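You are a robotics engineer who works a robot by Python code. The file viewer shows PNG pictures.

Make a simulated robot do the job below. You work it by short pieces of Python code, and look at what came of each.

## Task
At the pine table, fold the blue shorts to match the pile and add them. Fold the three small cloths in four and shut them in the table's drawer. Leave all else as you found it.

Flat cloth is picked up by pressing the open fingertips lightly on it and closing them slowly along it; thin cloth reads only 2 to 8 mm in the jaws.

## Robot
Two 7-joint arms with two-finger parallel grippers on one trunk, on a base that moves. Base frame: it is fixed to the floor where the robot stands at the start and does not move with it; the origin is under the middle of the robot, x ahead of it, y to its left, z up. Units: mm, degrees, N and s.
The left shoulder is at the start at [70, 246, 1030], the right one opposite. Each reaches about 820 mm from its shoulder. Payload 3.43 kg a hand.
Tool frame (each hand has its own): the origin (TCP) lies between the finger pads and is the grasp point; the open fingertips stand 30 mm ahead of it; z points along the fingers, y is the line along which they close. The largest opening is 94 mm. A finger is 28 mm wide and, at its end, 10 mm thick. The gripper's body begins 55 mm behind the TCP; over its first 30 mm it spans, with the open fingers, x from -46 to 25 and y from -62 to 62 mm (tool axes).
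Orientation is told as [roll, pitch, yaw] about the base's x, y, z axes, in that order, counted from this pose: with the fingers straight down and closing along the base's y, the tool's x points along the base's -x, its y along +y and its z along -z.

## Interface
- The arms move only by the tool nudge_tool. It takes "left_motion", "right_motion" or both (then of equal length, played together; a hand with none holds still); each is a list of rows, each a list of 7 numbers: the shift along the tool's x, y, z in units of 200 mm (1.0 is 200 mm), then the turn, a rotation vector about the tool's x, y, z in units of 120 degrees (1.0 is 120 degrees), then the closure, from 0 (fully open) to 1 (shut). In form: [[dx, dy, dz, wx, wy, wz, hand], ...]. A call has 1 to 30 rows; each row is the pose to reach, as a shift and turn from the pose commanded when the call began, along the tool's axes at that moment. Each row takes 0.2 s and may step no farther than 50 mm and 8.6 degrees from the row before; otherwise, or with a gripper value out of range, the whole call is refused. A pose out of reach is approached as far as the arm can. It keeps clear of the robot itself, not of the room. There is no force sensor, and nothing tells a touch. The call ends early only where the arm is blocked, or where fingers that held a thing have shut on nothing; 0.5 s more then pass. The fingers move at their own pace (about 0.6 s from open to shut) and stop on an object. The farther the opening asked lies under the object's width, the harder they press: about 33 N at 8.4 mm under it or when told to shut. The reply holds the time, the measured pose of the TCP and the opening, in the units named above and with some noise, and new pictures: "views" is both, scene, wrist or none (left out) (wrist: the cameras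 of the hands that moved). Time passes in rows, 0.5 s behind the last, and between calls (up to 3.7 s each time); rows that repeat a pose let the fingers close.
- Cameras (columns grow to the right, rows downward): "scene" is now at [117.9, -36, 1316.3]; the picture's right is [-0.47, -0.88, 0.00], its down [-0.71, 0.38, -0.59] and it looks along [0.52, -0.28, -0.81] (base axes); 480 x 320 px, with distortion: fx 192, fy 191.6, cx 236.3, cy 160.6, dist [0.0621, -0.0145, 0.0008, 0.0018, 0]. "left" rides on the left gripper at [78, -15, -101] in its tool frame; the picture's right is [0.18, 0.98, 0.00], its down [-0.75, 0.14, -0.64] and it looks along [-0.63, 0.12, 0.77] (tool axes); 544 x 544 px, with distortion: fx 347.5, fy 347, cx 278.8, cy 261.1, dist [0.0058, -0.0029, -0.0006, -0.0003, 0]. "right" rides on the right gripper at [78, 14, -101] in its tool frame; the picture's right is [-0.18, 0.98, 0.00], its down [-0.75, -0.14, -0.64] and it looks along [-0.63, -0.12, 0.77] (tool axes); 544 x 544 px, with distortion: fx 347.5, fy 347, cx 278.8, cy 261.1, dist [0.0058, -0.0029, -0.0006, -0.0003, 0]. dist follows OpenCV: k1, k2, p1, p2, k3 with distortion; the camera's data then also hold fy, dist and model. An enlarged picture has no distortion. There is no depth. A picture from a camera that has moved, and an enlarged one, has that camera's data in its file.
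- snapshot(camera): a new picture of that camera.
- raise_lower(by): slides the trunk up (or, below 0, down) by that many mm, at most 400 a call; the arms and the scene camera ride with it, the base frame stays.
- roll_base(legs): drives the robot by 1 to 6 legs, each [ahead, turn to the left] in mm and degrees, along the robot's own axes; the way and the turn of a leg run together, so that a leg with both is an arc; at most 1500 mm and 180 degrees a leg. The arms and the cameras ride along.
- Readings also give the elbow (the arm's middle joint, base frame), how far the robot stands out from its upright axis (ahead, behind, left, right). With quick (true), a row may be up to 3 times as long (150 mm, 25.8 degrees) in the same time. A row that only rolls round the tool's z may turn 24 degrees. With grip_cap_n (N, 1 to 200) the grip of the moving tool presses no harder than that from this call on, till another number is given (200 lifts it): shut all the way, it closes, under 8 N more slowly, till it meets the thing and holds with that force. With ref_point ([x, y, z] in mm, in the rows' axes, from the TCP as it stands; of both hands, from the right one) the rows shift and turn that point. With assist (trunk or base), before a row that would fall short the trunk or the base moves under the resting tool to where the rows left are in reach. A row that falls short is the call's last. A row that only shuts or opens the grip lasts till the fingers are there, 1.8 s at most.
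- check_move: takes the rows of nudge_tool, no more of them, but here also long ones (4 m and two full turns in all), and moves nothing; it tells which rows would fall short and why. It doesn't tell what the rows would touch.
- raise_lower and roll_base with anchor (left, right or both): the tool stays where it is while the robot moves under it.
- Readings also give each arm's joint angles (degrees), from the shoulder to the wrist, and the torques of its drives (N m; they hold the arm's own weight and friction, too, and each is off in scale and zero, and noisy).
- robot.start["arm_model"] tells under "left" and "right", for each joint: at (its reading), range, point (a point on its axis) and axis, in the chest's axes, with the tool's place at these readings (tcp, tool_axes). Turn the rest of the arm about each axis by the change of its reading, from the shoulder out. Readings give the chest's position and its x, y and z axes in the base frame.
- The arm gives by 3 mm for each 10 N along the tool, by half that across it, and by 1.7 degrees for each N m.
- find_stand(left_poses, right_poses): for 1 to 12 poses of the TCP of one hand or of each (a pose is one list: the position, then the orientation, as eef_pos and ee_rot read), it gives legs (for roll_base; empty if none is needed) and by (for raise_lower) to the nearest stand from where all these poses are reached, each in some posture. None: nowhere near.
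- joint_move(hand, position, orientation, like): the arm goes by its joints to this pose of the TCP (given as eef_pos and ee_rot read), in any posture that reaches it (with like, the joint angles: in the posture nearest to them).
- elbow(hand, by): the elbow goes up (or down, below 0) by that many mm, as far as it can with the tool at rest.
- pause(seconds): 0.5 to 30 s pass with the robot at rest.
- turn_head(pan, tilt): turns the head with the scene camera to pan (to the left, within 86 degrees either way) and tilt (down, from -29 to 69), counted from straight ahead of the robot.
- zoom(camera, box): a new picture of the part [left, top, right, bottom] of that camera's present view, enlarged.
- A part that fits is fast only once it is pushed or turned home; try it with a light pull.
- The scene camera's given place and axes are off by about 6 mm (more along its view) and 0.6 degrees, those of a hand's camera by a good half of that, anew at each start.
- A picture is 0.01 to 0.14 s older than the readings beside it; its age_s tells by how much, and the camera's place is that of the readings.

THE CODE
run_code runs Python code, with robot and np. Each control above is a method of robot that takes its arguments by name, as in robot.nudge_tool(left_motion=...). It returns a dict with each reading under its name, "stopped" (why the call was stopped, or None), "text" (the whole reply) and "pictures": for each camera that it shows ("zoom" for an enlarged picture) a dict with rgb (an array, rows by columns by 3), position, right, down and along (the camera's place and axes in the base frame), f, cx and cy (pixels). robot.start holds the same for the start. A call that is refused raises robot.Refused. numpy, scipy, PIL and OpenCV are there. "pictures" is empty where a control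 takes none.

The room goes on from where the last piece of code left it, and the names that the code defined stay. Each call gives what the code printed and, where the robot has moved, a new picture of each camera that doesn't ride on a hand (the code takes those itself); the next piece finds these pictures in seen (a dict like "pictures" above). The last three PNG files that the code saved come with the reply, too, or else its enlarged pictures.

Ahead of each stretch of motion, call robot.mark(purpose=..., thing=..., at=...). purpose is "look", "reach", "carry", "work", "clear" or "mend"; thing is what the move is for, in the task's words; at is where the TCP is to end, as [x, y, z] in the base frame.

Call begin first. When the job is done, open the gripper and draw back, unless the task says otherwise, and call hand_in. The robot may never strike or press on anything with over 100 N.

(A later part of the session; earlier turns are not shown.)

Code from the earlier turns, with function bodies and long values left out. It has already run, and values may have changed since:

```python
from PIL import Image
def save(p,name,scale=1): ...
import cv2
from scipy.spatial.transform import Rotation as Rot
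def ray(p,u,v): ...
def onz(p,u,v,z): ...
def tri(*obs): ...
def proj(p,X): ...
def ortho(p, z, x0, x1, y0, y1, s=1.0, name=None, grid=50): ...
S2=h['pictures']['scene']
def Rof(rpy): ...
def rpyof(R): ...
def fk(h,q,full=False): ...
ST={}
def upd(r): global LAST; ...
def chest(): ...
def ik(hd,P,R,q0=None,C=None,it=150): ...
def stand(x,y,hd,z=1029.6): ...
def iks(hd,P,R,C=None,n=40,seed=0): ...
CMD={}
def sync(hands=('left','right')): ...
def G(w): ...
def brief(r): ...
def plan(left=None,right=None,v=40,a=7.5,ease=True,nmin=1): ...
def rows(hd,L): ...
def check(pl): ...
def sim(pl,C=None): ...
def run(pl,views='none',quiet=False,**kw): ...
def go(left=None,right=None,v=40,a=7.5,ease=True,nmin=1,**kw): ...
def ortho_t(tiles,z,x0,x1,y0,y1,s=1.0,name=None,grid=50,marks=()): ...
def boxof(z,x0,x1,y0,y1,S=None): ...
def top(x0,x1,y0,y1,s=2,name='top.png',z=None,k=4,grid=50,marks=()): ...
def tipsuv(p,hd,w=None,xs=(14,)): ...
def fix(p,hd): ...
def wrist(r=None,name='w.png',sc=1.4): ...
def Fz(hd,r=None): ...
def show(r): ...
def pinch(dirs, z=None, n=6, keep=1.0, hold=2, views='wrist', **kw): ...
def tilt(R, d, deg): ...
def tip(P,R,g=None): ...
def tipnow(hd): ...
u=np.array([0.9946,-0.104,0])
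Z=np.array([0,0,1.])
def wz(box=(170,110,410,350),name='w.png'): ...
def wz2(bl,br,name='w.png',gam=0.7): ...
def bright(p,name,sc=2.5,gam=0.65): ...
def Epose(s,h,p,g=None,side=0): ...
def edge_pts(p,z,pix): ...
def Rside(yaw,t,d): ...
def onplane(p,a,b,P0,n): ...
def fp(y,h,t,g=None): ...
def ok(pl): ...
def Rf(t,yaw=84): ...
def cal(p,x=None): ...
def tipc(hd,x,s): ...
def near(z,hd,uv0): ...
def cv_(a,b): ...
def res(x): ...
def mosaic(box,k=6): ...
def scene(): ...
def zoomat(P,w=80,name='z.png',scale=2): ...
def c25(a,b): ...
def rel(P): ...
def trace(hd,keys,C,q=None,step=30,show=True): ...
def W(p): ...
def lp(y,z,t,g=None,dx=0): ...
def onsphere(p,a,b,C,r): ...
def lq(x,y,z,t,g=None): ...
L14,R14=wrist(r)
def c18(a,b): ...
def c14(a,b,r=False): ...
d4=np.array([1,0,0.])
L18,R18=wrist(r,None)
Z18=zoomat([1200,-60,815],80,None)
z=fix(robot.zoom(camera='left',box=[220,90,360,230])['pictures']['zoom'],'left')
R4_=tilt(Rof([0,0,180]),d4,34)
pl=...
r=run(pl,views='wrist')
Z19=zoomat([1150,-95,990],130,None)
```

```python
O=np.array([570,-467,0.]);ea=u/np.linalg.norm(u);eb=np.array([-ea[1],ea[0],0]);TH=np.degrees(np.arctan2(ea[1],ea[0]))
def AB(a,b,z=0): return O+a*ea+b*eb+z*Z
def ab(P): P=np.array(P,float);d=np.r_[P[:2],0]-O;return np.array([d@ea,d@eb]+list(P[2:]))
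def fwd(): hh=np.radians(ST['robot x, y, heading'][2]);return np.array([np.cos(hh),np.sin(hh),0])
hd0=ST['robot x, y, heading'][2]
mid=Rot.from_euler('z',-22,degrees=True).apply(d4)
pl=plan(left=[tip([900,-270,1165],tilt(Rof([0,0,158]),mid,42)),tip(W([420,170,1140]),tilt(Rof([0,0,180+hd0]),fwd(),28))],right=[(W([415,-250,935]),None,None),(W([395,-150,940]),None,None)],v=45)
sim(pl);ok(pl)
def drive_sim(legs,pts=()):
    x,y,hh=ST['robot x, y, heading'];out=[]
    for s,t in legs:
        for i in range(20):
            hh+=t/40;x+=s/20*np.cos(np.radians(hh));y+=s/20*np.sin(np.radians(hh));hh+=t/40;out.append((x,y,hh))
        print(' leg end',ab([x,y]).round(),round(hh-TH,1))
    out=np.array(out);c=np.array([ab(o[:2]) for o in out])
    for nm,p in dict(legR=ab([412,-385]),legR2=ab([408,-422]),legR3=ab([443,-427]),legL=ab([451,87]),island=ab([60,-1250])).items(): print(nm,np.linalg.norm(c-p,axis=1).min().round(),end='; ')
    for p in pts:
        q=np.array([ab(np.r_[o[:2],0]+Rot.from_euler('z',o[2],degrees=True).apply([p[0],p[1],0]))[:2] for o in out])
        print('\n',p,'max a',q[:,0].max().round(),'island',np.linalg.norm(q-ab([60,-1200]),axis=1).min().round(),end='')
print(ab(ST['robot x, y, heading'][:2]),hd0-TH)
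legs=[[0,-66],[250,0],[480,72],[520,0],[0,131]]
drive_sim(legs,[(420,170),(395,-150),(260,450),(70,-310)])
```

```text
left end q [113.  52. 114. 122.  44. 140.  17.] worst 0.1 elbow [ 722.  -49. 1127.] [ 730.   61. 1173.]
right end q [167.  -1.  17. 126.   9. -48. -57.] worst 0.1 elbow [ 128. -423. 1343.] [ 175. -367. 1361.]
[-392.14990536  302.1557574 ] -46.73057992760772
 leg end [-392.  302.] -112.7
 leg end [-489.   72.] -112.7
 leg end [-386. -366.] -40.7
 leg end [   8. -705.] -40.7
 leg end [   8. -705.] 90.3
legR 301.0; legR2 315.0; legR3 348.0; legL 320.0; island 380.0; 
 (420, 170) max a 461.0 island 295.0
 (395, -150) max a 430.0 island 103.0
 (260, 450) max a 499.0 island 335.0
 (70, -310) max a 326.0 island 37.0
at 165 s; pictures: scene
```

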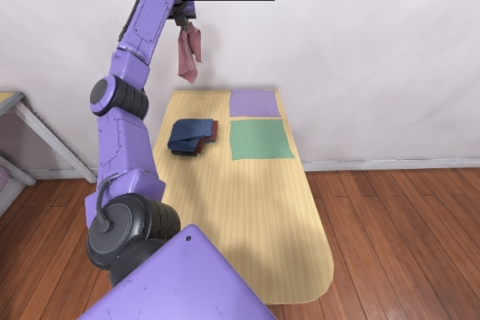

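```python
legs=[[0,-48],[130,-24],[190,0],[470,85],[500,0],[0,124]]
drive_sim(legs,[(420,170),(420,-190),(260,450),(70,-310),(-200,90)])
pl=plan(left=[tip([900,-270,1165],tilt(Rof([0,0,158]),mid,42)),tip(W([420,170,1140]),tilt(Rof([0,0,180+hd0]),fwd(),28))],right=[(W([425,-260,935]),None,None),(W([420,-190,945]),None,None)],v=45)
ok(pl)
robot.mark(purpose='carry',thing='the pink cloth',at=AB(40,200,850).round().tolist())
r=run(pl,quiet=True)
h=upd(robot.turn_head(pan=5,tilt=45))
h=upd(robot.roll_base(legs=legs[:3]));brief(h);sync();S6=cal(h['pictures']['scene']);save(S6,'s.png',2.5)
print(ST['stands out'],ab(ST['robot x, y, heading'][:2]))
```

```text
leg end [-392.  302.] -94.7
 leg end [-429.  179.] -118.7
 leg end [-521.   12.] -118.7
 leg end [-419. -404.] -33.7
 leg end [  -3. -682.] -33.7
 leg end [  -3. -682.] 90.3
legR 286.0; legR2 304.0; legR3 335.0; legL 320.0; island 360.0; 
 (420, 170) max a 450.0 island 225.0
 (420, -190) max a 458.0 island 16.0
 (260, 450) max a 463.0 island 359.0
 (70, -310) max a 315.0 island 12.0
 (-200, 90) max a -92.0 island 221.0t 177.0 stop stopped in leg 2: the robot was blocked (the scanner: something stands in the base's way); the commanded pose is now the measured one
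 left [179.8, -631.2, 1165.7] [-0.1, 28.2, 65.6] w 5.2 q [112, 52, 115, 122, 43, 140, 16] el [504.0, -610.0, 1171.0]
 right [-152.1, -493.6, 944.9] [-0.1, 0.0, -24.6] w 65.8 q [167, -10, 6, 122, 25, -51, -76] el [-53.0, -261.0, 1356.0]
 base [193.5, -192.6, -114.4] chest z 1085.7
stopped in leg 2: the robot was blocked (the scanner: something stands in the base's way); the commanded pose is now the measured one
[470.0, 270.0, 530.0, 310.0] [-402.99540047  233.75696183]
at 177 s; pictures: scene, s.png
```

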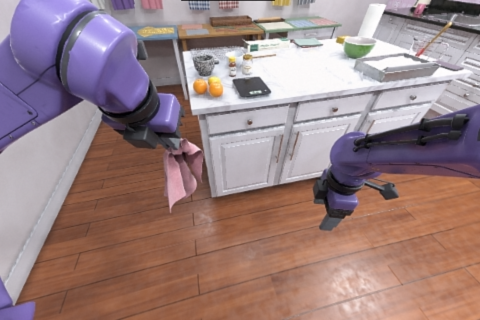

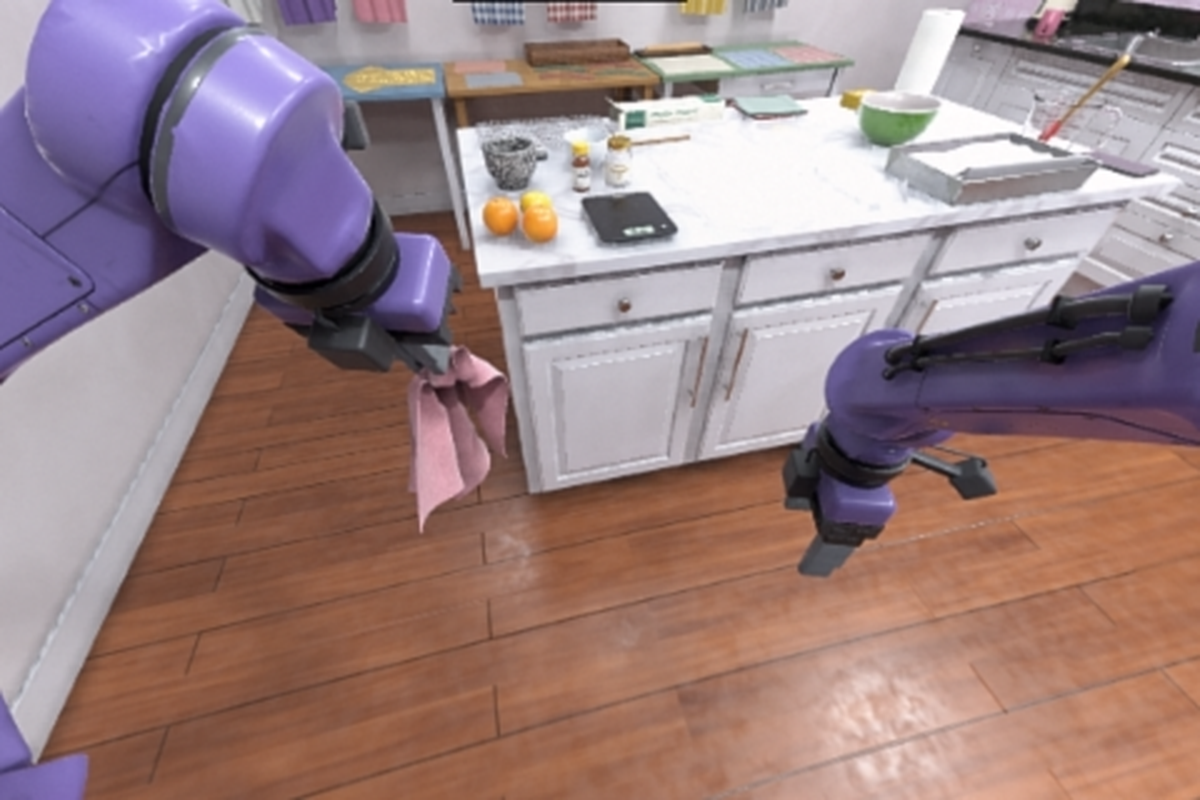

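```python
S2c=cal(S2)
X=tri((S6,*c25(481,282)),(S2c,*c25(715,305)));print(X,ab(X[0]).round());print('floor',ab(onz(S6,*c25(531,493),0)).round())
print('wall',[ab(onz(S6,*c25(a,b),0)).round() for a,b in[(40,755),(253,290)]])
legs=[[0,-21],[200,0],[400,95],[660,0],[0,124]]
drive_sim(legs,[(420,170),(420,-190),(260,450),(70,-310),(-200,90)])
```

```text
(array([   84.6, -1194.1,   885.2]), [0.5, 0.5]) [-407. -774.  885.]
floor [-436. -876.    0.]
wall [array([ 757., -435.,    0.]), array([  808., -2502.,     0.])]
 leg end [-403.  234.] -129.4
 leg end [-530.   79.] -129.4
 leg end [-480. -273.] -34.4
 leg end [  64. -646.] -34.4
 leg end [  64. -646.] 89.6
legR 291.0; legR2 314.0; legR3 342.0; legL 380.0; island 430.0; 
 (420, 170) max a 517.0 island 288.0
 (420, -190) max a 525.0 island 114.0
 (260, 450) max a 533.0 island 384.0
 (70, -310) max a 382.0 island 82.0
 (-200, 90) max a -27.0 island 294.0
at 177 s; pictures: none, as the robot has not moved
```

```python
h=upd(robot.roll_base(legs=[[0,-21],[200,0]]));brief(h);sync()
print(ab(ST['robot x, y, heading'][:2]),ST['robot x, y, heading'][2]-TH)
legs=[[400,95],[680,0],[0,124]]
drive_sim(legs,[(420,170),(420,-190),(260,450),(70,-310),(-200,90)])
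```

```text
t 180.9 stop stopped in leg 1: the robot was blocked (the scanner: something stands in the base's way); the commanded pose is now the measured one
 left [169.4, -630.8, 1165.7] [-0.1, 28.2, 64.2] w 5.2 q [112, 52, 115, 122, 43, 140, 16] el [494.0, -617.0, 1171.0]
 right [-159.2, -485.4, 944.9] [-0.1, 0.0, -26.0] w 65.8 q [167, -10, 6, 122, 25, -51, -76] el [-55.0, -255.0, 1356.0]
 base [190.3, -193.6, -115.7] chest z 1085.7
stopped in leg 1: the robot was blocked (the scanner: something stands in the base's way); the commanded pose is now the measured one
[-406.07405095  232.4295918 ] -109.73057992760772
 leg end [-240.  -82.] -14.7
 leg end [ 417. -255.] -14.7
 leg end [ 417. -255.] 109.3
legR 162.0; legR2 126.0; legR3 134.0; legL 402.0; island 772.0; 
 (420, 170) max a 867.0 island 540.0
 (420, -190) max a 878.0 island 365.0
 (260, 450) max a 783.0 island 709.0
 (70, -310) max a 735.0 island 411.0
 (-200, 90) max a 398.0 island 780.0
at 181 s; pictures: scene
```

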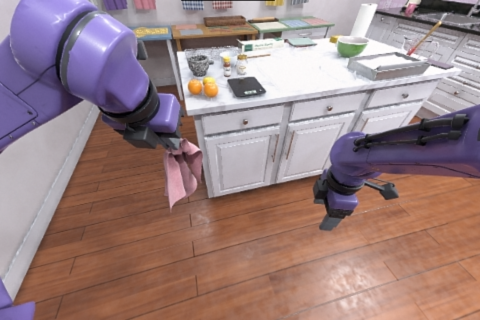

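```python
Lx,Rx=wrist(None)
z=robot.zoom(camera='right',box=[330,60,544,274])['pictures']['zoom'];save(z,'z1.png',1.7)
def rel_at(P,st): return Rot.from_euler('z',-st[2],degrees=True).apply(np.array(P)-[st[0],st[1],0]).round()
# base outline from the right hand's picture at the previous stand
st=(211.4,-125.7,-52.7)
for nm,(a,b) in dict(top_fr=(1326,182),top_fr2=(1408,86),top_fl=(1322,262),plate1=(1498,119),plate2=(1464,266),guard1=(1268,137),guard2=(1356,33),wheel=(1378,18),leg1=(1209,190),leg2=(1222,178),leg3=(1238,187)).items():
    print(nm,[rel_at(onz(R14,*c14(a,b,True),zz),st)[:2] for zz in(0,100,200,300)])
print('leg rel then',rel_at([412,-385,0],st))
```

```text
top_fr [array([128.,  12.]), array([156., -29.]), array([185., -70.]), array([ 213., -111.])]
top_fr2 [array([ -15., -140.]), array([  27., -167.]), array([  69., -193.]), array([ 111., -219.])]
top_fl [array([131., 201.]), array([158., 141.]), array([186.,  82.]), array([214.,  23.])]
plate1 [array([-194.,  -48.]), array([-135.,  -84.]), array([ -75., -119.]), array([ -16., -154.])]
plate2 [array([-198.,  275.]), array([-138.,  208.]), array([-78., 142.]), array([-19.,  75.])]
guard1 [array([ 244., -100.]), array([ 261., -130.]), array([ 278., -161.]), array([ 295., -191.])]
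guard2 [array([  86., -243.]), array([ 119., -260.]), array([ 151., -276.]), array([ 183., -292.])]
wheel [array([  51., -258.]), array([  86., -273.]), array([ 122., -288.]), array([ 158., -303.])]
leg1 [array([371., -18.]), array([376., -56.]), array([380., -94.]), array([ 385., -132.])]
leg2 [array([342., -38.]), array([349., -74.]), array([ 356., -110.]), array([ 364., -146.])]
leg3 [array([310., -12.]), array([321., -51.]), array([331., -90.]), array([ 342., -129.])]
leg rel then [328.   2.   0.]
at 183 s; pictures: w.png, z1.png
```

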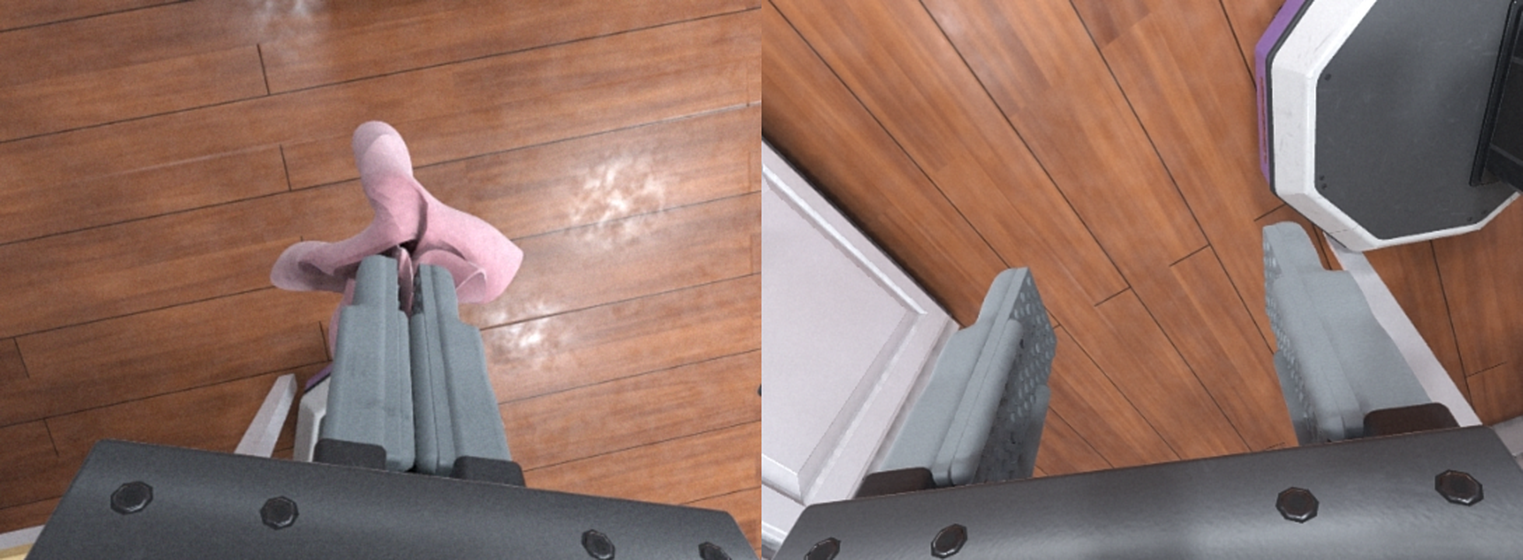

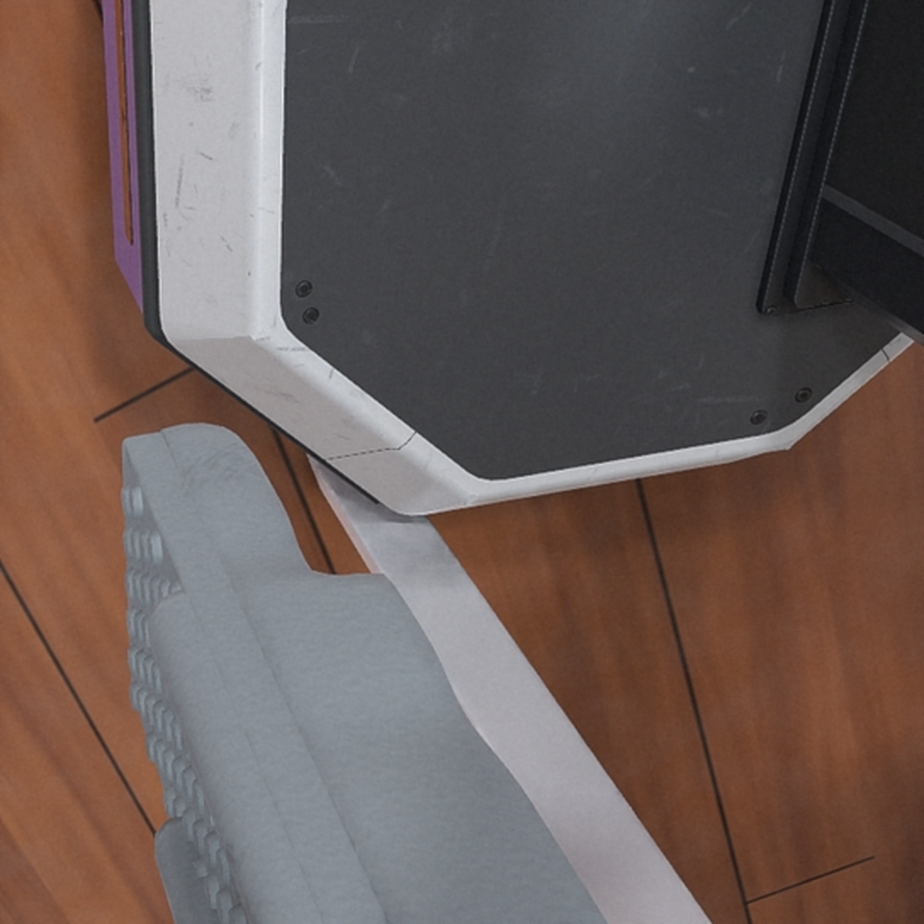

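```python
def tabdist(p):  # distance from the table top's outline, table coordinates
    a,b=p[:2];r=110;dx=max(-238+r-a,0);dy=max(r-b,b-(598-r),0)
    return np.hypot(dx,dy)-r
def drive2(legs,pts=()):
    x,y,hh=ST['robot x, y, heading']
    for s,t in legs:
        out=[]
        for i in range(20):
            hh+=t/40;x+=s/20*np.cos(np.radians(hh));y+=s/20*np.sin(np.radians(hh));hh+=t/40;out.append((x,y,hh))
        def wp_(o,p): return ab(np.r_[o[:2],0]+Rot.from_euler('z',o[2],degrees=True).apply([p[0],p[1],0]))[:2]
        c=np.array([ab(o[:2]) for o in out])
        L=min(np.linalg.norm(c-ab(p),axis=1).min() for p in([412,-385],[408,-422],[443,-427],[451,87],[456,127]))
        col=min(tabdist(wp_(o,p)) for o in out for p in[(-225,105),(-225,-105),(-80,105),(-80,-105)])
        isl=[round(min(np.hypot(max(q[0]+407,0),max(q[1]+774,0)) for q in[wp_(o,p) for o in out])) for p in[(0,0)]+list(pts)]
        wall=max([round(wp_(o,p)[0]) for o in out for p in pts] or [0])
        print([s,t],'end',c[-1].round(),round(hh-TH),'leg',round(L),'column',round(col),'island',isl,'max a',wall)
PTS=[(420,170),(420,-190),(260,450),(70,-310)]
legs=[[-70,15],[0,62],[-190,-25],[130,-42],[260,0],[380,72],[540,0],[0,124]]
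drive2(legs,PTS)
```

```text
[-70, 15] end [-391.  301.] -95 leg 294 column -6 island [1010, 558, 670, 706, 1030] max a 36
[0, 62] end [-391.  301.] -33 leg 321 column 46 island [1075, 673, 614, 924, 776] max a 128
[-190, -25] end [-524.  434.] -58 leg 323 column 169 island [1080, 977, 709, 1293, 784] max a 68
[130, -42] end [-499.  310.] -100 leg 359 column 121 island [1084, 641, 694, 812, 987] max a 5
[260, 0] end [-543.   54.] -100 leg 370 column 122 island [828, 385, 446, 561, 811] max a -102
[380, 72] end [-386. -265.] -28 leg 367 column 179 island [509, 353, 146, 575, 202] max a 65
[540, 0] end [  92. -517.] -28 leg 362 column 237 island [460, 671, 354, 913, 151] max a 543
[0, 124] end [  92. -517.] 96 leg 587 column 336 island [562, 715, 820, 467, 451] max a 553
at 183 s; pictures: none, as the robot has not moved
```

```python
robot.mark(purpose='mend',thing='the pink cloth',at=AB(40,200,850).round().tolist())
h=upd(robot.roll_base(legs=[[-70,15],[0,62],[-190,-25]]));brief(h);sync()
print(ab(ST['robot x, y, heading'][:2]),ST['robot x, y, heading'][2]-TH)
drive2([[130,-42],[260,0],[380,63],[650,0],[0,127]],PTS)
```

```text
t 189.0 stop None
 left [423.0, -269.9, 1165.9] [-0.1, 28.2, 115.2] w 5.2 q [112, 52, 115, 122, 43, 140, 16] el [618.0, -9.0, 1171.0]
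 right [103.3, -434.1, 945.0] [-0.1, 0.0, 25.0] w 65.8 q [167, -10, 6, 122, 25, -51, -76] el [-10.0, -209.0, 1356.0]
 base [96.6, 26.0, -64.4] chest z 1085.7
[-522.10385103  441.0942402 ] -58.430579927607724
[130, -42] end [-499.  316.] -100 leg 355 column 119 island [1090, 646, 702, 812, 996] max a 6
[260, 0] end [-546.   60.] -100 leg 373 column 120 island [834, 391, 456, 560, 822] max a -106
[380, 63] end [-416. -277.] -37 leg 383 column 178 island [497, 342, 117, 570, 209] max a 64
[650, 0] end [ 100. -672.] -37 leg 394 column 267 island [390, 577, 245, 840, 80] max a 580
[0, 127] end [ 100. -672.] 90 leg 735 column 466 island [517, 624, 769, 370, 407] max a 561
at 189 s; pictures: scene
```

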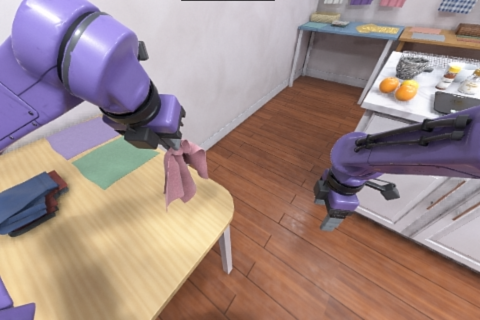

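```python
t=top(300,1100,-560,200,1.0,'o1.png',z=802,k=3,grid=50,marks=[[811,-216],[791,-468],[570,-467],[503,142],[448,-456],[399,86],[636,-471]])
legs=[[130,-42],[260,0],[380,66],[650,0],[0,124]]
drive2(legs,PTS)
```

```text
[130, -42] end [-499.  316.] -100 leg 355 column 119 island [1090, 646, 702, 812, 996] max a 6
[260, 0] end [-546.   60.] -100 leg 373 column 120 island [834, 391, 456, 560, 822] max a -106
[380, 66] end [-408. -271.] -34 leg 383 column 179 island [503, 347, 130, 571, 207] max a 61
[650, 0] end [ 128. -639.] -34 leg 384 column 258 island [414, 608, 280, 864, 105] max a 597
[0, 124] end [ 128. -639.] 90 leg 714 column 440 island [552, 667, 815, 408, 450] max a 589
at 194 s; pictures: o1.png
```

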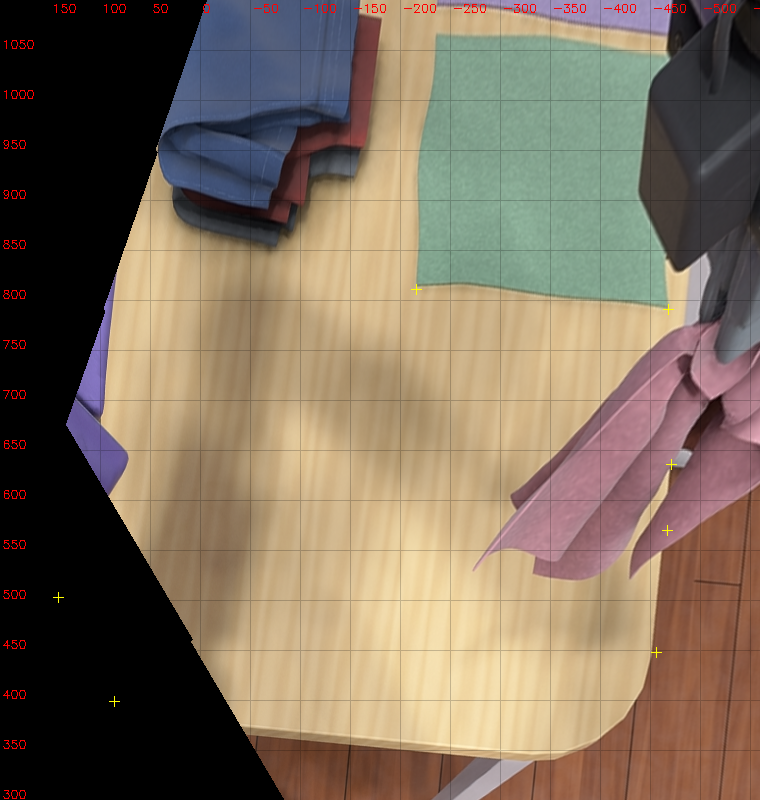

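```python
robot.mark(purpose='carry',thing='the pink cloth',at=AB(40,200,850).round().tolist())
h=upd(robot.roll_base(legs=[[130,-42],[260,0],[380,66]]));brief(h);sync()
c=ab(ST['robot x, y, heading'][:2]);hh=ST['robot x, y, heading'][2]-TH;print(c,hh)
tg=np.array([115,-640]);dv=tg-c;ang=np.degrees(np.arctan2(dv[1],dv[0]));turn=2*(ang-hh)
legs=[[round(float(np.linalg.norm(dv))),round(turn,1)],[0,round(90-hh-turn,1)]];drive2(legs,PTS)
```

```text
t 201.3 stop None
 left [545.8, -840.6, 1165.2] [-0.1, 28.2, 138.9] w 4.9 q [112, 52, 115, 122, 43, 140, 16] el [617.9, -523.0, 1171.0]
 right [318.8, -1118.8, 944.9] [-0.1, 0.0, 48.7] w 65.8 q [167, -10, 6, 122, 25, -51, -76] el [123.0, -958.0, 1357.0]
 base [127.1, -705.8, -40.9] chest z 1085.7
cut short: leg 3
[-415.66375442 -283.56567716] -34.930579927607724
[639, np.float64(2.1)] end [ 115. -640.] -33 leg 398 column 273 island [399, 591, 265, 848, 90] max a 577
[0, np.float64(122.8)] end [ 115. -640.] 90 leg 710 column 445 island [539, 657, 812, 401, 445] max a 576
at 202 s; pictures: scene
```

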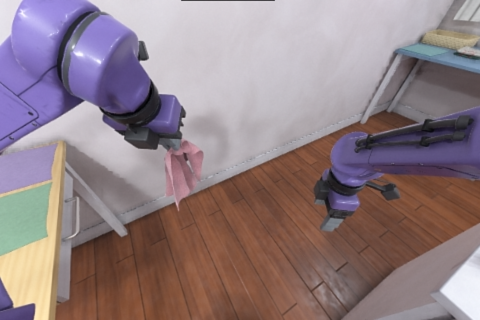

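```python
Zh0=zoomat(AB(277,-10,735),80,'z2.png',2)
h=upd(robot.roll_base(legs=[[639,2.1],[0,122.8]]));brief(h);sync()
print(ab(ST['robot x, y, heading'][:2]),ST['robot x, y, heading'][2]-TH)
Zh=zoomat(AB(277,-10,735),150,None);bright(Zh,'z1.png',2.5,0.9)
```

```text
t 213.1 stop None
 left [500.3, -691.9, 1164.9] [-0.1, 28.1, -96.8] w 4.9 q [112, 52, 115, 122, 43, 140, 16] el [197.0, -812.0, 1171.0]
 right [857.7, -722.4, 944.9] [-0.1, 0.0, 173.0] w 65.8 q [167, -10, 6, 122, 25, -51, -76] el [835.0, -975.0, 1357.0]
 base [626.0, -1109.6, 83.3] chest z 1085.7
[ 122.52523341 -633.29166044] 89.26942007239228
at 214 s; pictures: scene, z2.png, z1.png
```

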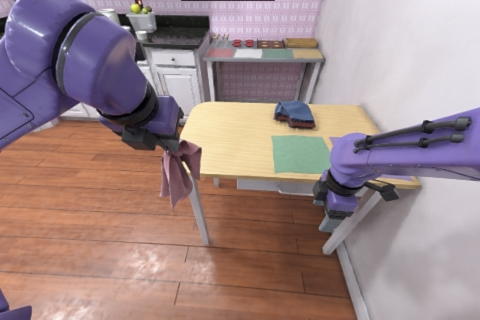

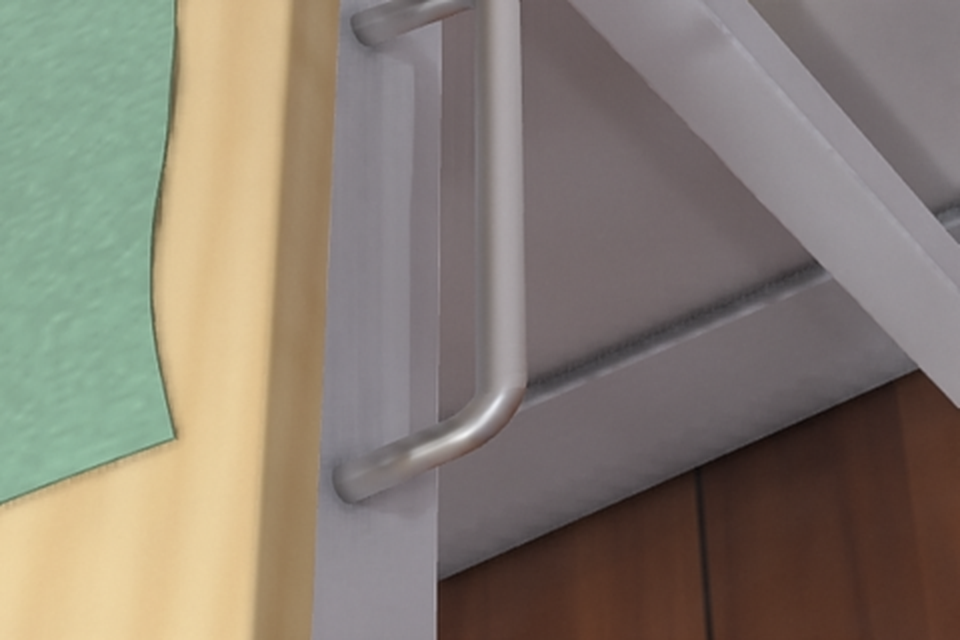

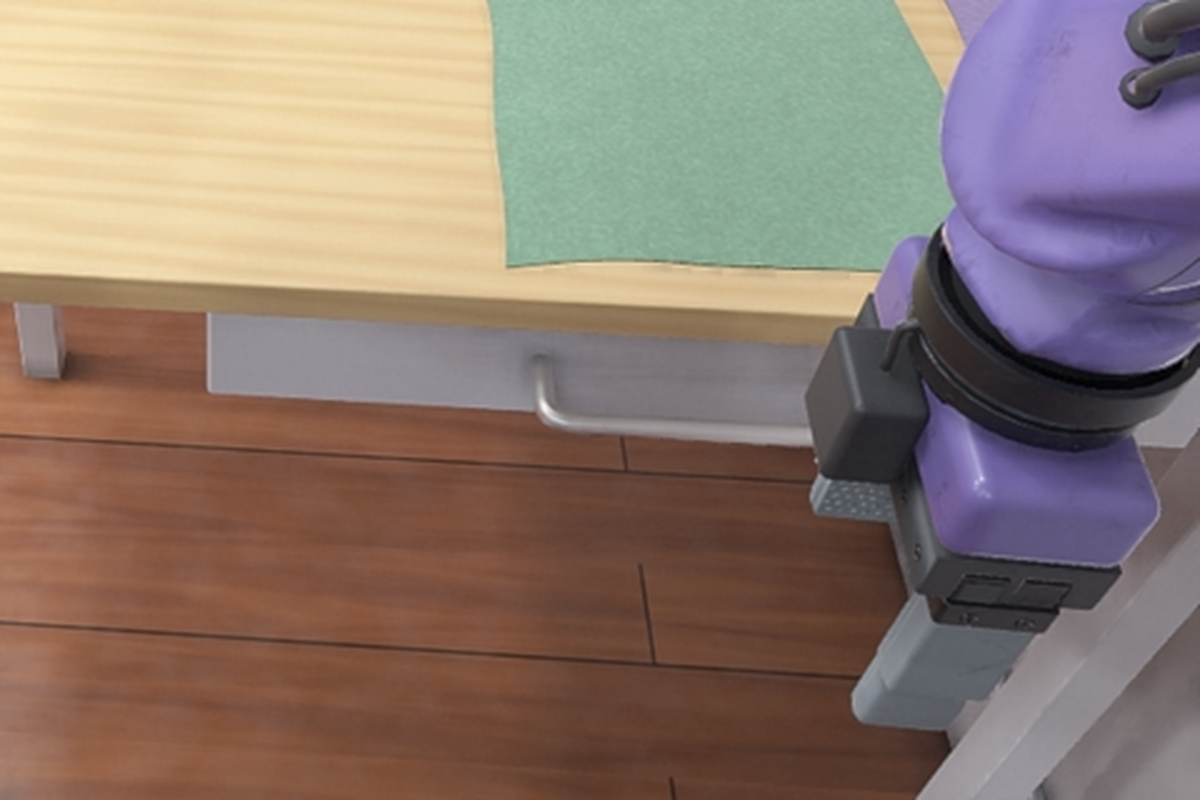

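```python
def c2(a,b): return (a/2-0.25,b/2-0.25)
for k,(a,b) in {'root':((352,482),(540,362)),'bend':((497,398),(551,419)),'green corner':((176,438),(507,267))}.items():
    X=tri((Zh0,*c2(*a)),(Zh,*c25(*b)));print(k,ab(X[0]).round(1),X[1])
nb=eb
for k,(a,b) in {'front bl':(209,391),'front br':(1180,446)}.items(): print(k,ab(onplane(Zh,*c25(a,b),AB(0,18),nb)).round())
print('edge',[ab(onz(Zh,*c25(a,b),801)).round() for a,b in[(10,274),(840,316)]])
print('bar',[ab(onz(Zh,*c25(a,b),zz)).round() for zz in(730,735) for a,b in[(600,425),(800,436)]],[ab(onz(Zh0,*c2(a,b),733)).round() for a,b in[(500,300),(497,20),(368,28)]])
```

```text
root [245.4  25.1 723.4] [1.4, 1.4]
bend [247.5 -15.8 729.7] [2.6, 2.6]
green corner [217.1  21.8 802.2] [1.3, 1.3]
front bl [ 65.  18. 687.]
front br [592.  18. 690.]
edge [array([-34.,  -2., 801.]), array([378.,   1., 801.])]
bar [array([271., -21., 730.]), array([373., -20., 730.]), array([270., -25., 735.]), array([371., -24., 735.])] [array([282., -16., 733.]), array([399., -15., 733.]), array([417.,  23., 733.])]
at 214 s; pictures: none, as the robot has not moved
```

```python
def simab(pl,C=None,every=0):
    for hd,L in pl.items():
        q=np.array(ST[hd+'_joint angles']);worst=0;els=[];qs=[]
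        for P,R,g in L:
            q,e,pts=ik(hd,P,R,q,C,it=40);worst=max(worst,e);els.append(ab(pts[3]));qs.append(q)
        print(hd,'end q',q.round(),'worst',round(worst,1),'elbow ab',np.min(els,0).round(),np.max(els,0).round(),'max dq',np.abs(np.diff(qs,axis=0)).max().round() if len(qs)>1 else 0)
def RA(yaw,t=0,d=None):   # yaw in table axes
    R=Rof([0,0,yaw+TH]);return R if t==0 else tilt(R,d,t)
for t in(45,60):
    Rb=RA(180,t,eb);bar=AB(320,-16,728);zt=Rb[:,2]
    pl=plan(right=[(bar-75*zt,Rb,G(40)),(bar-12*zt,Rb,None),(bar-12*zt-240*eb,Rb,None)],v=45,a=8)
    print(t);simab(pl);c=check(pl)
```

```text
45
right end q [ 118.  -11.    8.  139.  -11.   78. -109.] worst 0.2 elbow ab [ 309. -472. 1177.] [ 334. -297. 1355.] max dq 11.0
24 rows: every row is in reach
60
right end q [ 106.  -12.    7.  135.  -23.  109. -122.] worst 0.3 elbow ab [ 308. -477. 1134.] [ 329. -290. 1356.] max dq 12.0
29 rows: every row is in reach
at 216 s; pictures: scene
```

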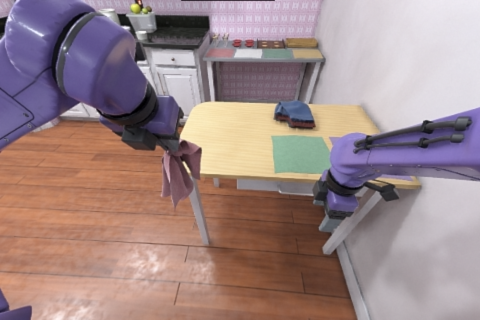

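```python
Rb=RA(180,55,eb);bar=AB(322,-16,728);zt=Rb[:,2]
robot.mark(purpose='reach',thing="the table's drawer",at=(bar-12*zt).round().tolist())
pl=plan(right=[(bar-70*zt,Rb,G(42))],v=45,a=8);ok(pl)
r=run(pl,views='wrist');sync();_,R20=wrist(r,None)
im=R20['rgb'].copy()
for a in range(250,411,20):
    x_,y_=proj(R20,AB(a,-16,728))[0];cv2.drawMarker(im,(int(x_),int(y_)),(255,0,0),cv2.MARKER_CROSS,6,1)
Image.fromarray(im).resize((980,980),Image.LANCZOS).save('r.png')
```

```text
t 218.0 stop None
 left [500.2, -692.3, 1165.1] [-0.1, 28.2, -96.8] w 4.9 q [112, 52, 115, 122, 43, 140, 16] el [197.0, -812.0, 1171.0]
 right [882.5, -574.5, 768.2] [-55.1, -0.1, 173.9] w 40.8 q [120, -9, 3, 111, -6, 54, -103] el [858.0, -808.0, 1203.0]
 base [626.0, -1109.6, 83.3] chest z 1085.3
right joints allow a turn about the tool's z of: [360.0, -20.0]
at 218 s; pictures: scene, r.png
```

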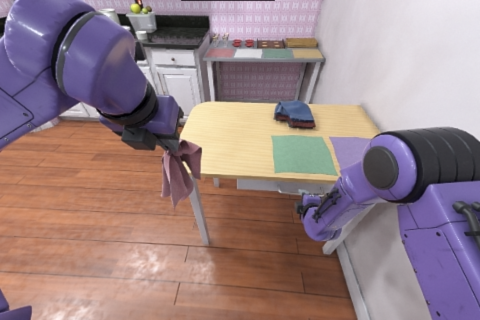

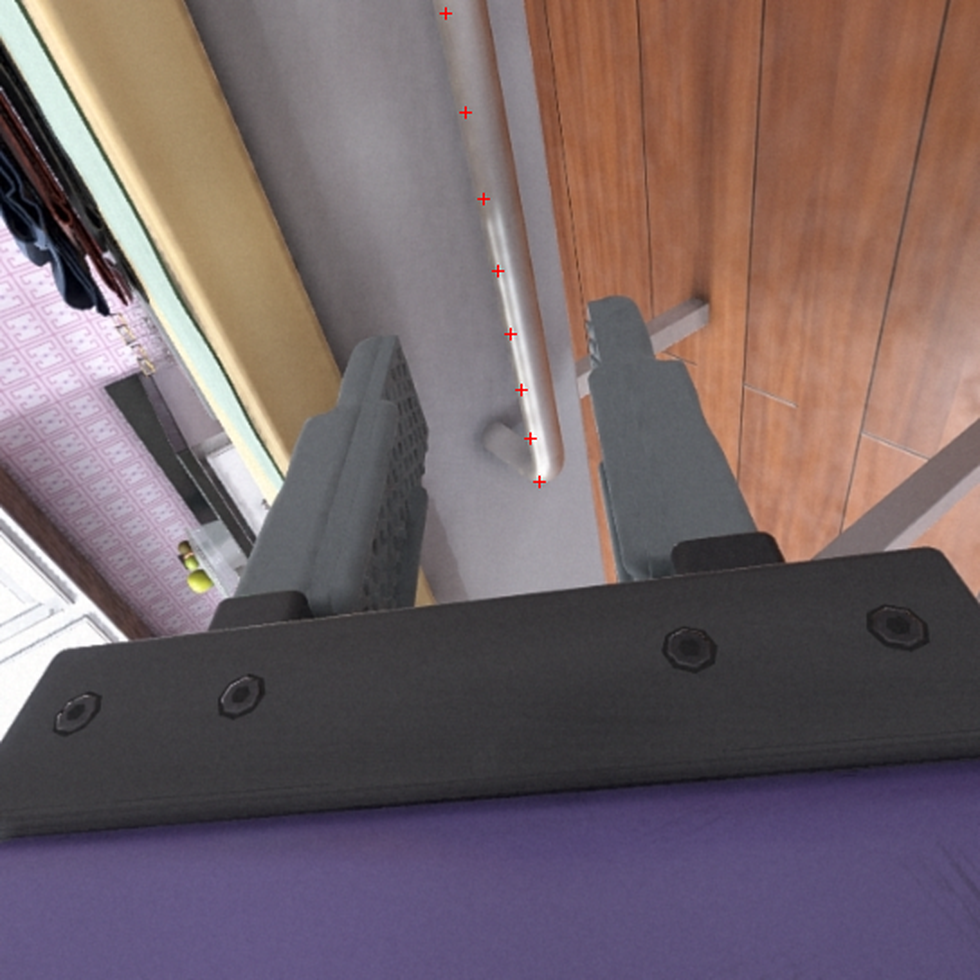

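```python
bar=AB(322,-13.5,724.5)
pl=plan(right=[(bar-42*zt,Rb,G(32)),(bar-13*zt,Rb,None)],v=20);ok(pl)
r=run(pl,quiet=True)
P,R,g=CMD['right'];r=run({'right':[(P,R,1.0)]*3},quiet=True);print(r['right_gripper_width'],np.array(r['right_eef_pos'])-P,r['right_joint torques'])
assert r['right_gripper_width']>5
robot.mark(purpose='work',thing="the table's drawer",at=(P-240*eb).round().tolist())
r=go(right=[(P-40*eb,None,None)],v=14,views='wrist');print(np.array(r['right_eef_pos'])-CMD['right'][0],r['right_joint torques'])
Zh=zoomat(AB(277,-10,735),150,None);bright(Zh,'z1.png',2,0.9)
```

```text
11.7 [-0.24253189 -0.49472635 -2.15649367] [19.73, 0.19, -0.52, -6.39, 0.43, 1.54, 0.08]
t 221.8 stop None
 left [500.5, -689.6, 1164.2] [-0.1, 28.0, -96.8] w 4.9 q [112, 52, 115, 122, 43, 140, 16] el [197.0, -812.0, 1171.0]
 right [884.7, -555.6, 729.8] [-55.2, 0.5, 174.5] w 11.7 q [112, -9, 2, 103, -6, 54, -104] el [860.0, -794.0, 1165.0]
 base [626.1, -1109.5, 83.3] chest z 1085.7
right joints allow a turn about the tool's z of: [360.0, -30.0]
[ 1.11737418  8.68837536 -2.15649367] [14.15, 0.11, 0.59, 2.05, 0.28, 0.39, 0.22]
at 223 s; pictures: scene, z1.png
```

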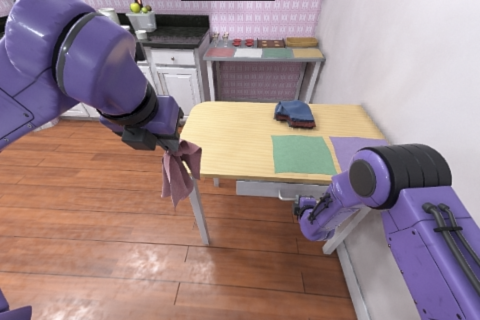

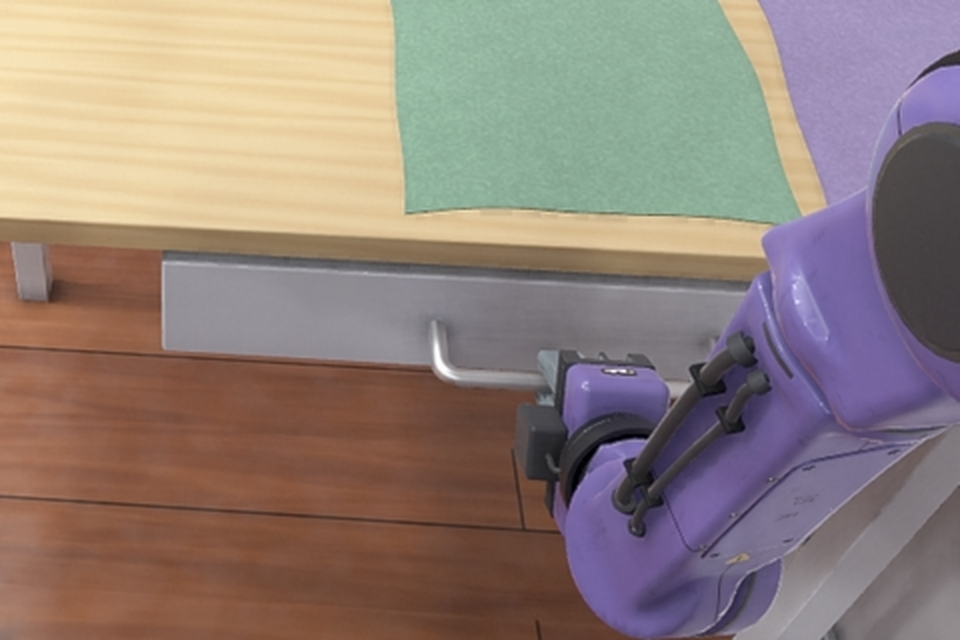

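```python
P1_=P+np.array([0,0,-2.0])
r=go(right=[(P1_-140*eb,None,None)],v=25,quiet=True);e=np.array(r['right_eef_pos'])-CMD['right'][0];print(e,r['right_gripper_width'],r['right_joint torques'])
if abs(e[1])<11:
    pl=plan(right=[(P1_-255*eb,None,None)],v=25);ok(pl)
    r=run(pl,views='wrist');e=np.array(r['right_eef_pos'])-CMD['right'][0];print(e,r['right_gripper_width'],r['right_joint torques'])
Zh=zoomat(AB(277,-110,735),190,None);bright(Zh,'z1.png',2.5,0.9)
```

```text
[2.31713936 9.14612962 0.04350633] 11.7 [9.04, -0.53, 2.06, 5.18, 0.01, -0.4, 0.18]
t 226.6 stop None
 left [500.8, -690.6, 1164.7] [-0.1, 28.1, -96.8] w 4.9 q [112, 52, 115, 122, 43, 140, 16] el [197.0, -812.0, 1171.0]
 right [864.6, -770.4, 730.4] [-55.6, 0.5, 174.3] w 11.7 q [108, -10, 7, 137, -21, 102, -120] el [853.0, -790.0, 1144.0]
 base [626.0, -1109.5, 83.3] chest z 1085.9
right joints allow a turn about the tool's z of: [360.0, -30.0]
[3.37686931 7.72254703 0.44350633] 11.7 [4.65, -0.14, 3.22, 7.43, -0.84, -0.9, 0.25]
at 227 s; pictures: scene, z1.png
```

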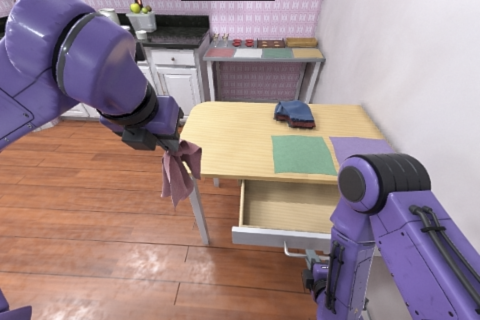

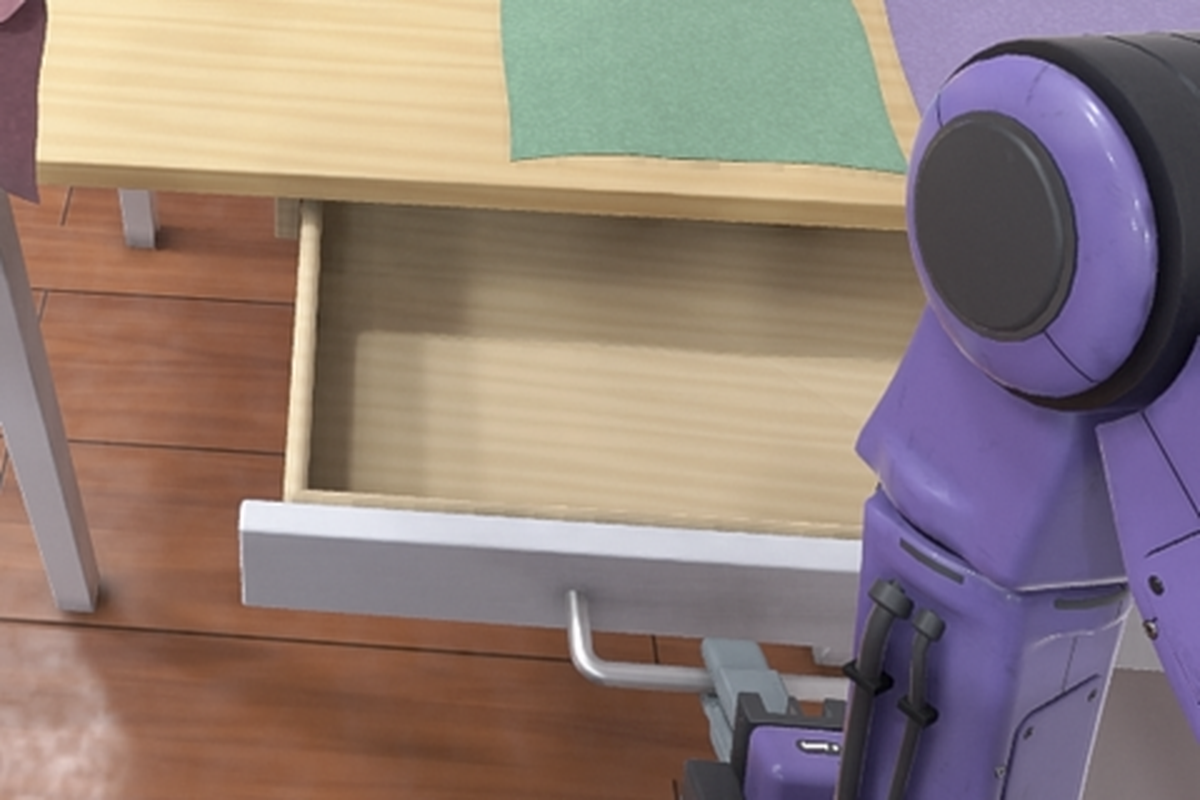

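```python
robot.mark(purpose='clear',thing="the table's drawer",at=AB(330,-200,940).round().tolist())
Pm=np.array(ST['right_eef_pos'])
r=run({'right':[(Pm,Rb,G(24)),(Pm,Rb,G(36))]},quiet=True)
h=upd(robot.raise_lower(by=60,anchor='right'));sync()
P=CMD['right'][0]
pl=plan(right=[(P-38*zt,Rb,None),(AB(325,-275,830),RA(180,28,eb),None),(AB(320,-230,935),RA(180),G(60))],v=[20,40,40],a=8);simab(pl);ok(pl)
r=run(pl);sync()
print(ab(ST['robot x, y, heading'][:2]),ST['stands out'])
Zd1=zoomat(AB(300,-110,735),200,None);bright(Zd1,'z1.png',2.5,0.9)
```

```text
right end q [157. -12.   5. 124.  27. -38. -87.] worst 0.0 elbow ab [ 293. -433. 1143.] [ 403. -285. 1392.] max dq 28.0
t 232.9 stop None
 left [500.1, -692.4, 1225.1] [-0.1, 28.2, -96.8] w 4.9 q [112, 52, 115, 122, 44, 140, 16] el [197.0, -812.0, 1232.0]
 right [864.5, -728.6, 935.5] [0.3, 0.3, 174.0] w 59.5 q [155, -2, 8, 124, 6, -36, -70] el [876.0, -926.0, 1397.0]
 base [626.0, -1109.6, 83.3] chest z 1146.0
right joints allow a turn about the tool's z of: [70.0, -170.0]
[ 122.52523341 -633.29166044] [470.0, 270.0, 530.0, 310.0]
at 234 s; pictures: scene, z1.png
```

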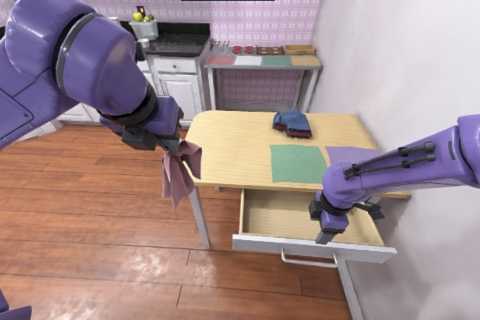

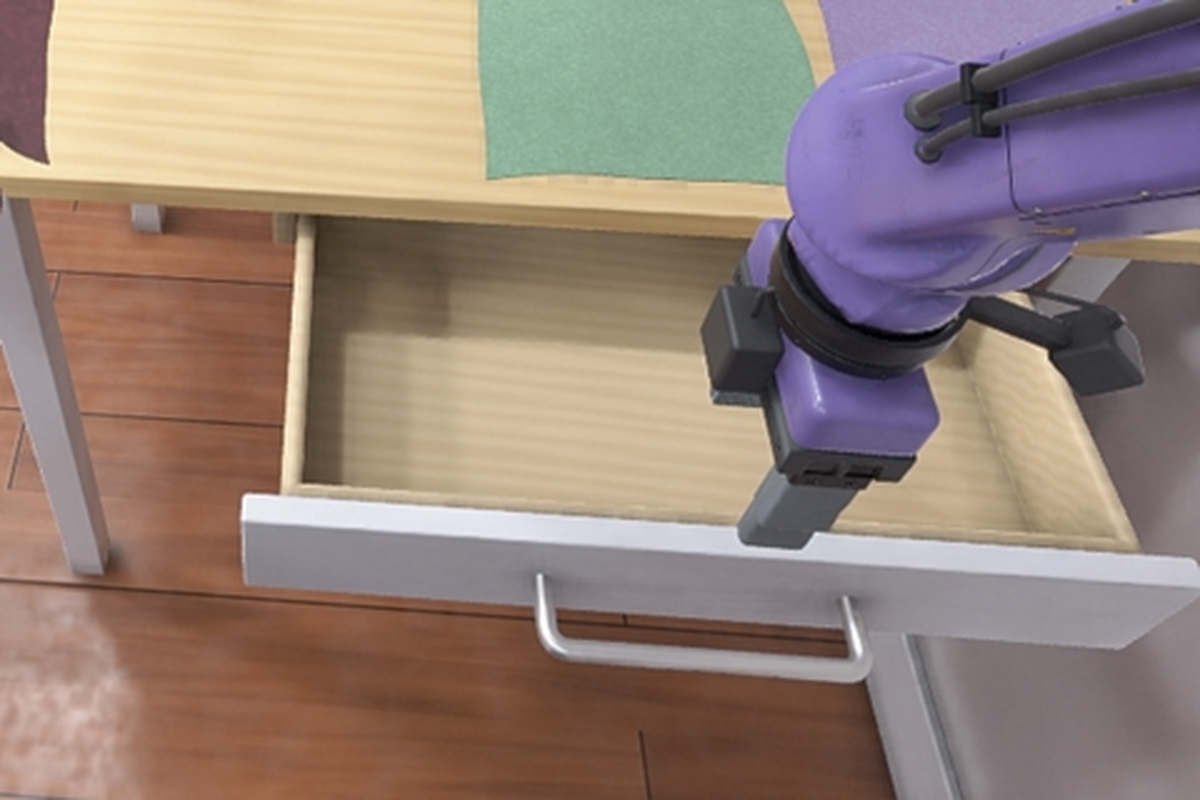

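```python
robot.mark(purpose='carry',thing='the pink cloth',at=AB(115,40,840).round().tolist())
h=upd(robot.roll_base(legs=[[310,0.7]]));h=upd(robot.turn_head(pan=-3,tilt=58));brief(h);sync()
print(ab(ST['robot x, y, heading'][:2]),ab(tipnow('left')))
dtr=-0.40*ea+0.917*eb;yw=np.degrees(np.arctan2(0.917,-0.40))+180
def Rl(t): return RA(yw,t,dtr)
H=AB(112,45,0)
pl=plan(left=[tip(H+300*dtr+1085*Z,Rl(32)),tip(H+215*dtr+985*Z,Rl(34)),tip(H+100*dtr+875*Z,Rl(34)),tip(H+818*Z,Rl(30))],right=[(AB(360,40,940),None,None),(AB(400,20,940),None,None),(AB(410,10,940),None,None),(AB(410,10,940),None,None)],v=42);simab(pl);c=check(pl)
Z21=zoomat(tipnow('left')-130*Z,150,None);bright(Z21,'z1.png',2.5,0.9);L21,R21=wrist(None)
```

```text
t 238.1 stop None
 left [529.0, -387.5, 1225.2] [-0.1, 28.2, -96.1] w 4.9 q [112, 52, 115, 122, 44, 140, 16] el [227.0, -511.0, 1232.0]
 right [893.7, -418.9, 935.3] [0.3, 0.4, 174.8] w 59.5 q [155, -2, 8, 124, 6, -36, -70] el [908.0, -616.0, 1396.0]
 base [654.1, -809.8, 84.1] chest z 1146.0
[ 119.29436636 -332.19497912] [ -49.06554336   88.98159479 1198.76093671]
left end q [ 71.  15.  79. 118.  -5. 132.  80.] worst 0.2 elbow ab [-329.  -71. 1048.] [-171.   14. 1230.] max dq 7.0
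right end q [166.   6.  -8. 139.  -2. -30. -83.] worst 0.2 elbow ab [ 352. -162. 1397.] [ 403. -114. 1418.] max dq 2.0
24 rows: every row is in reach
at 241 s; pictures: scene, z1.png, w.png
```

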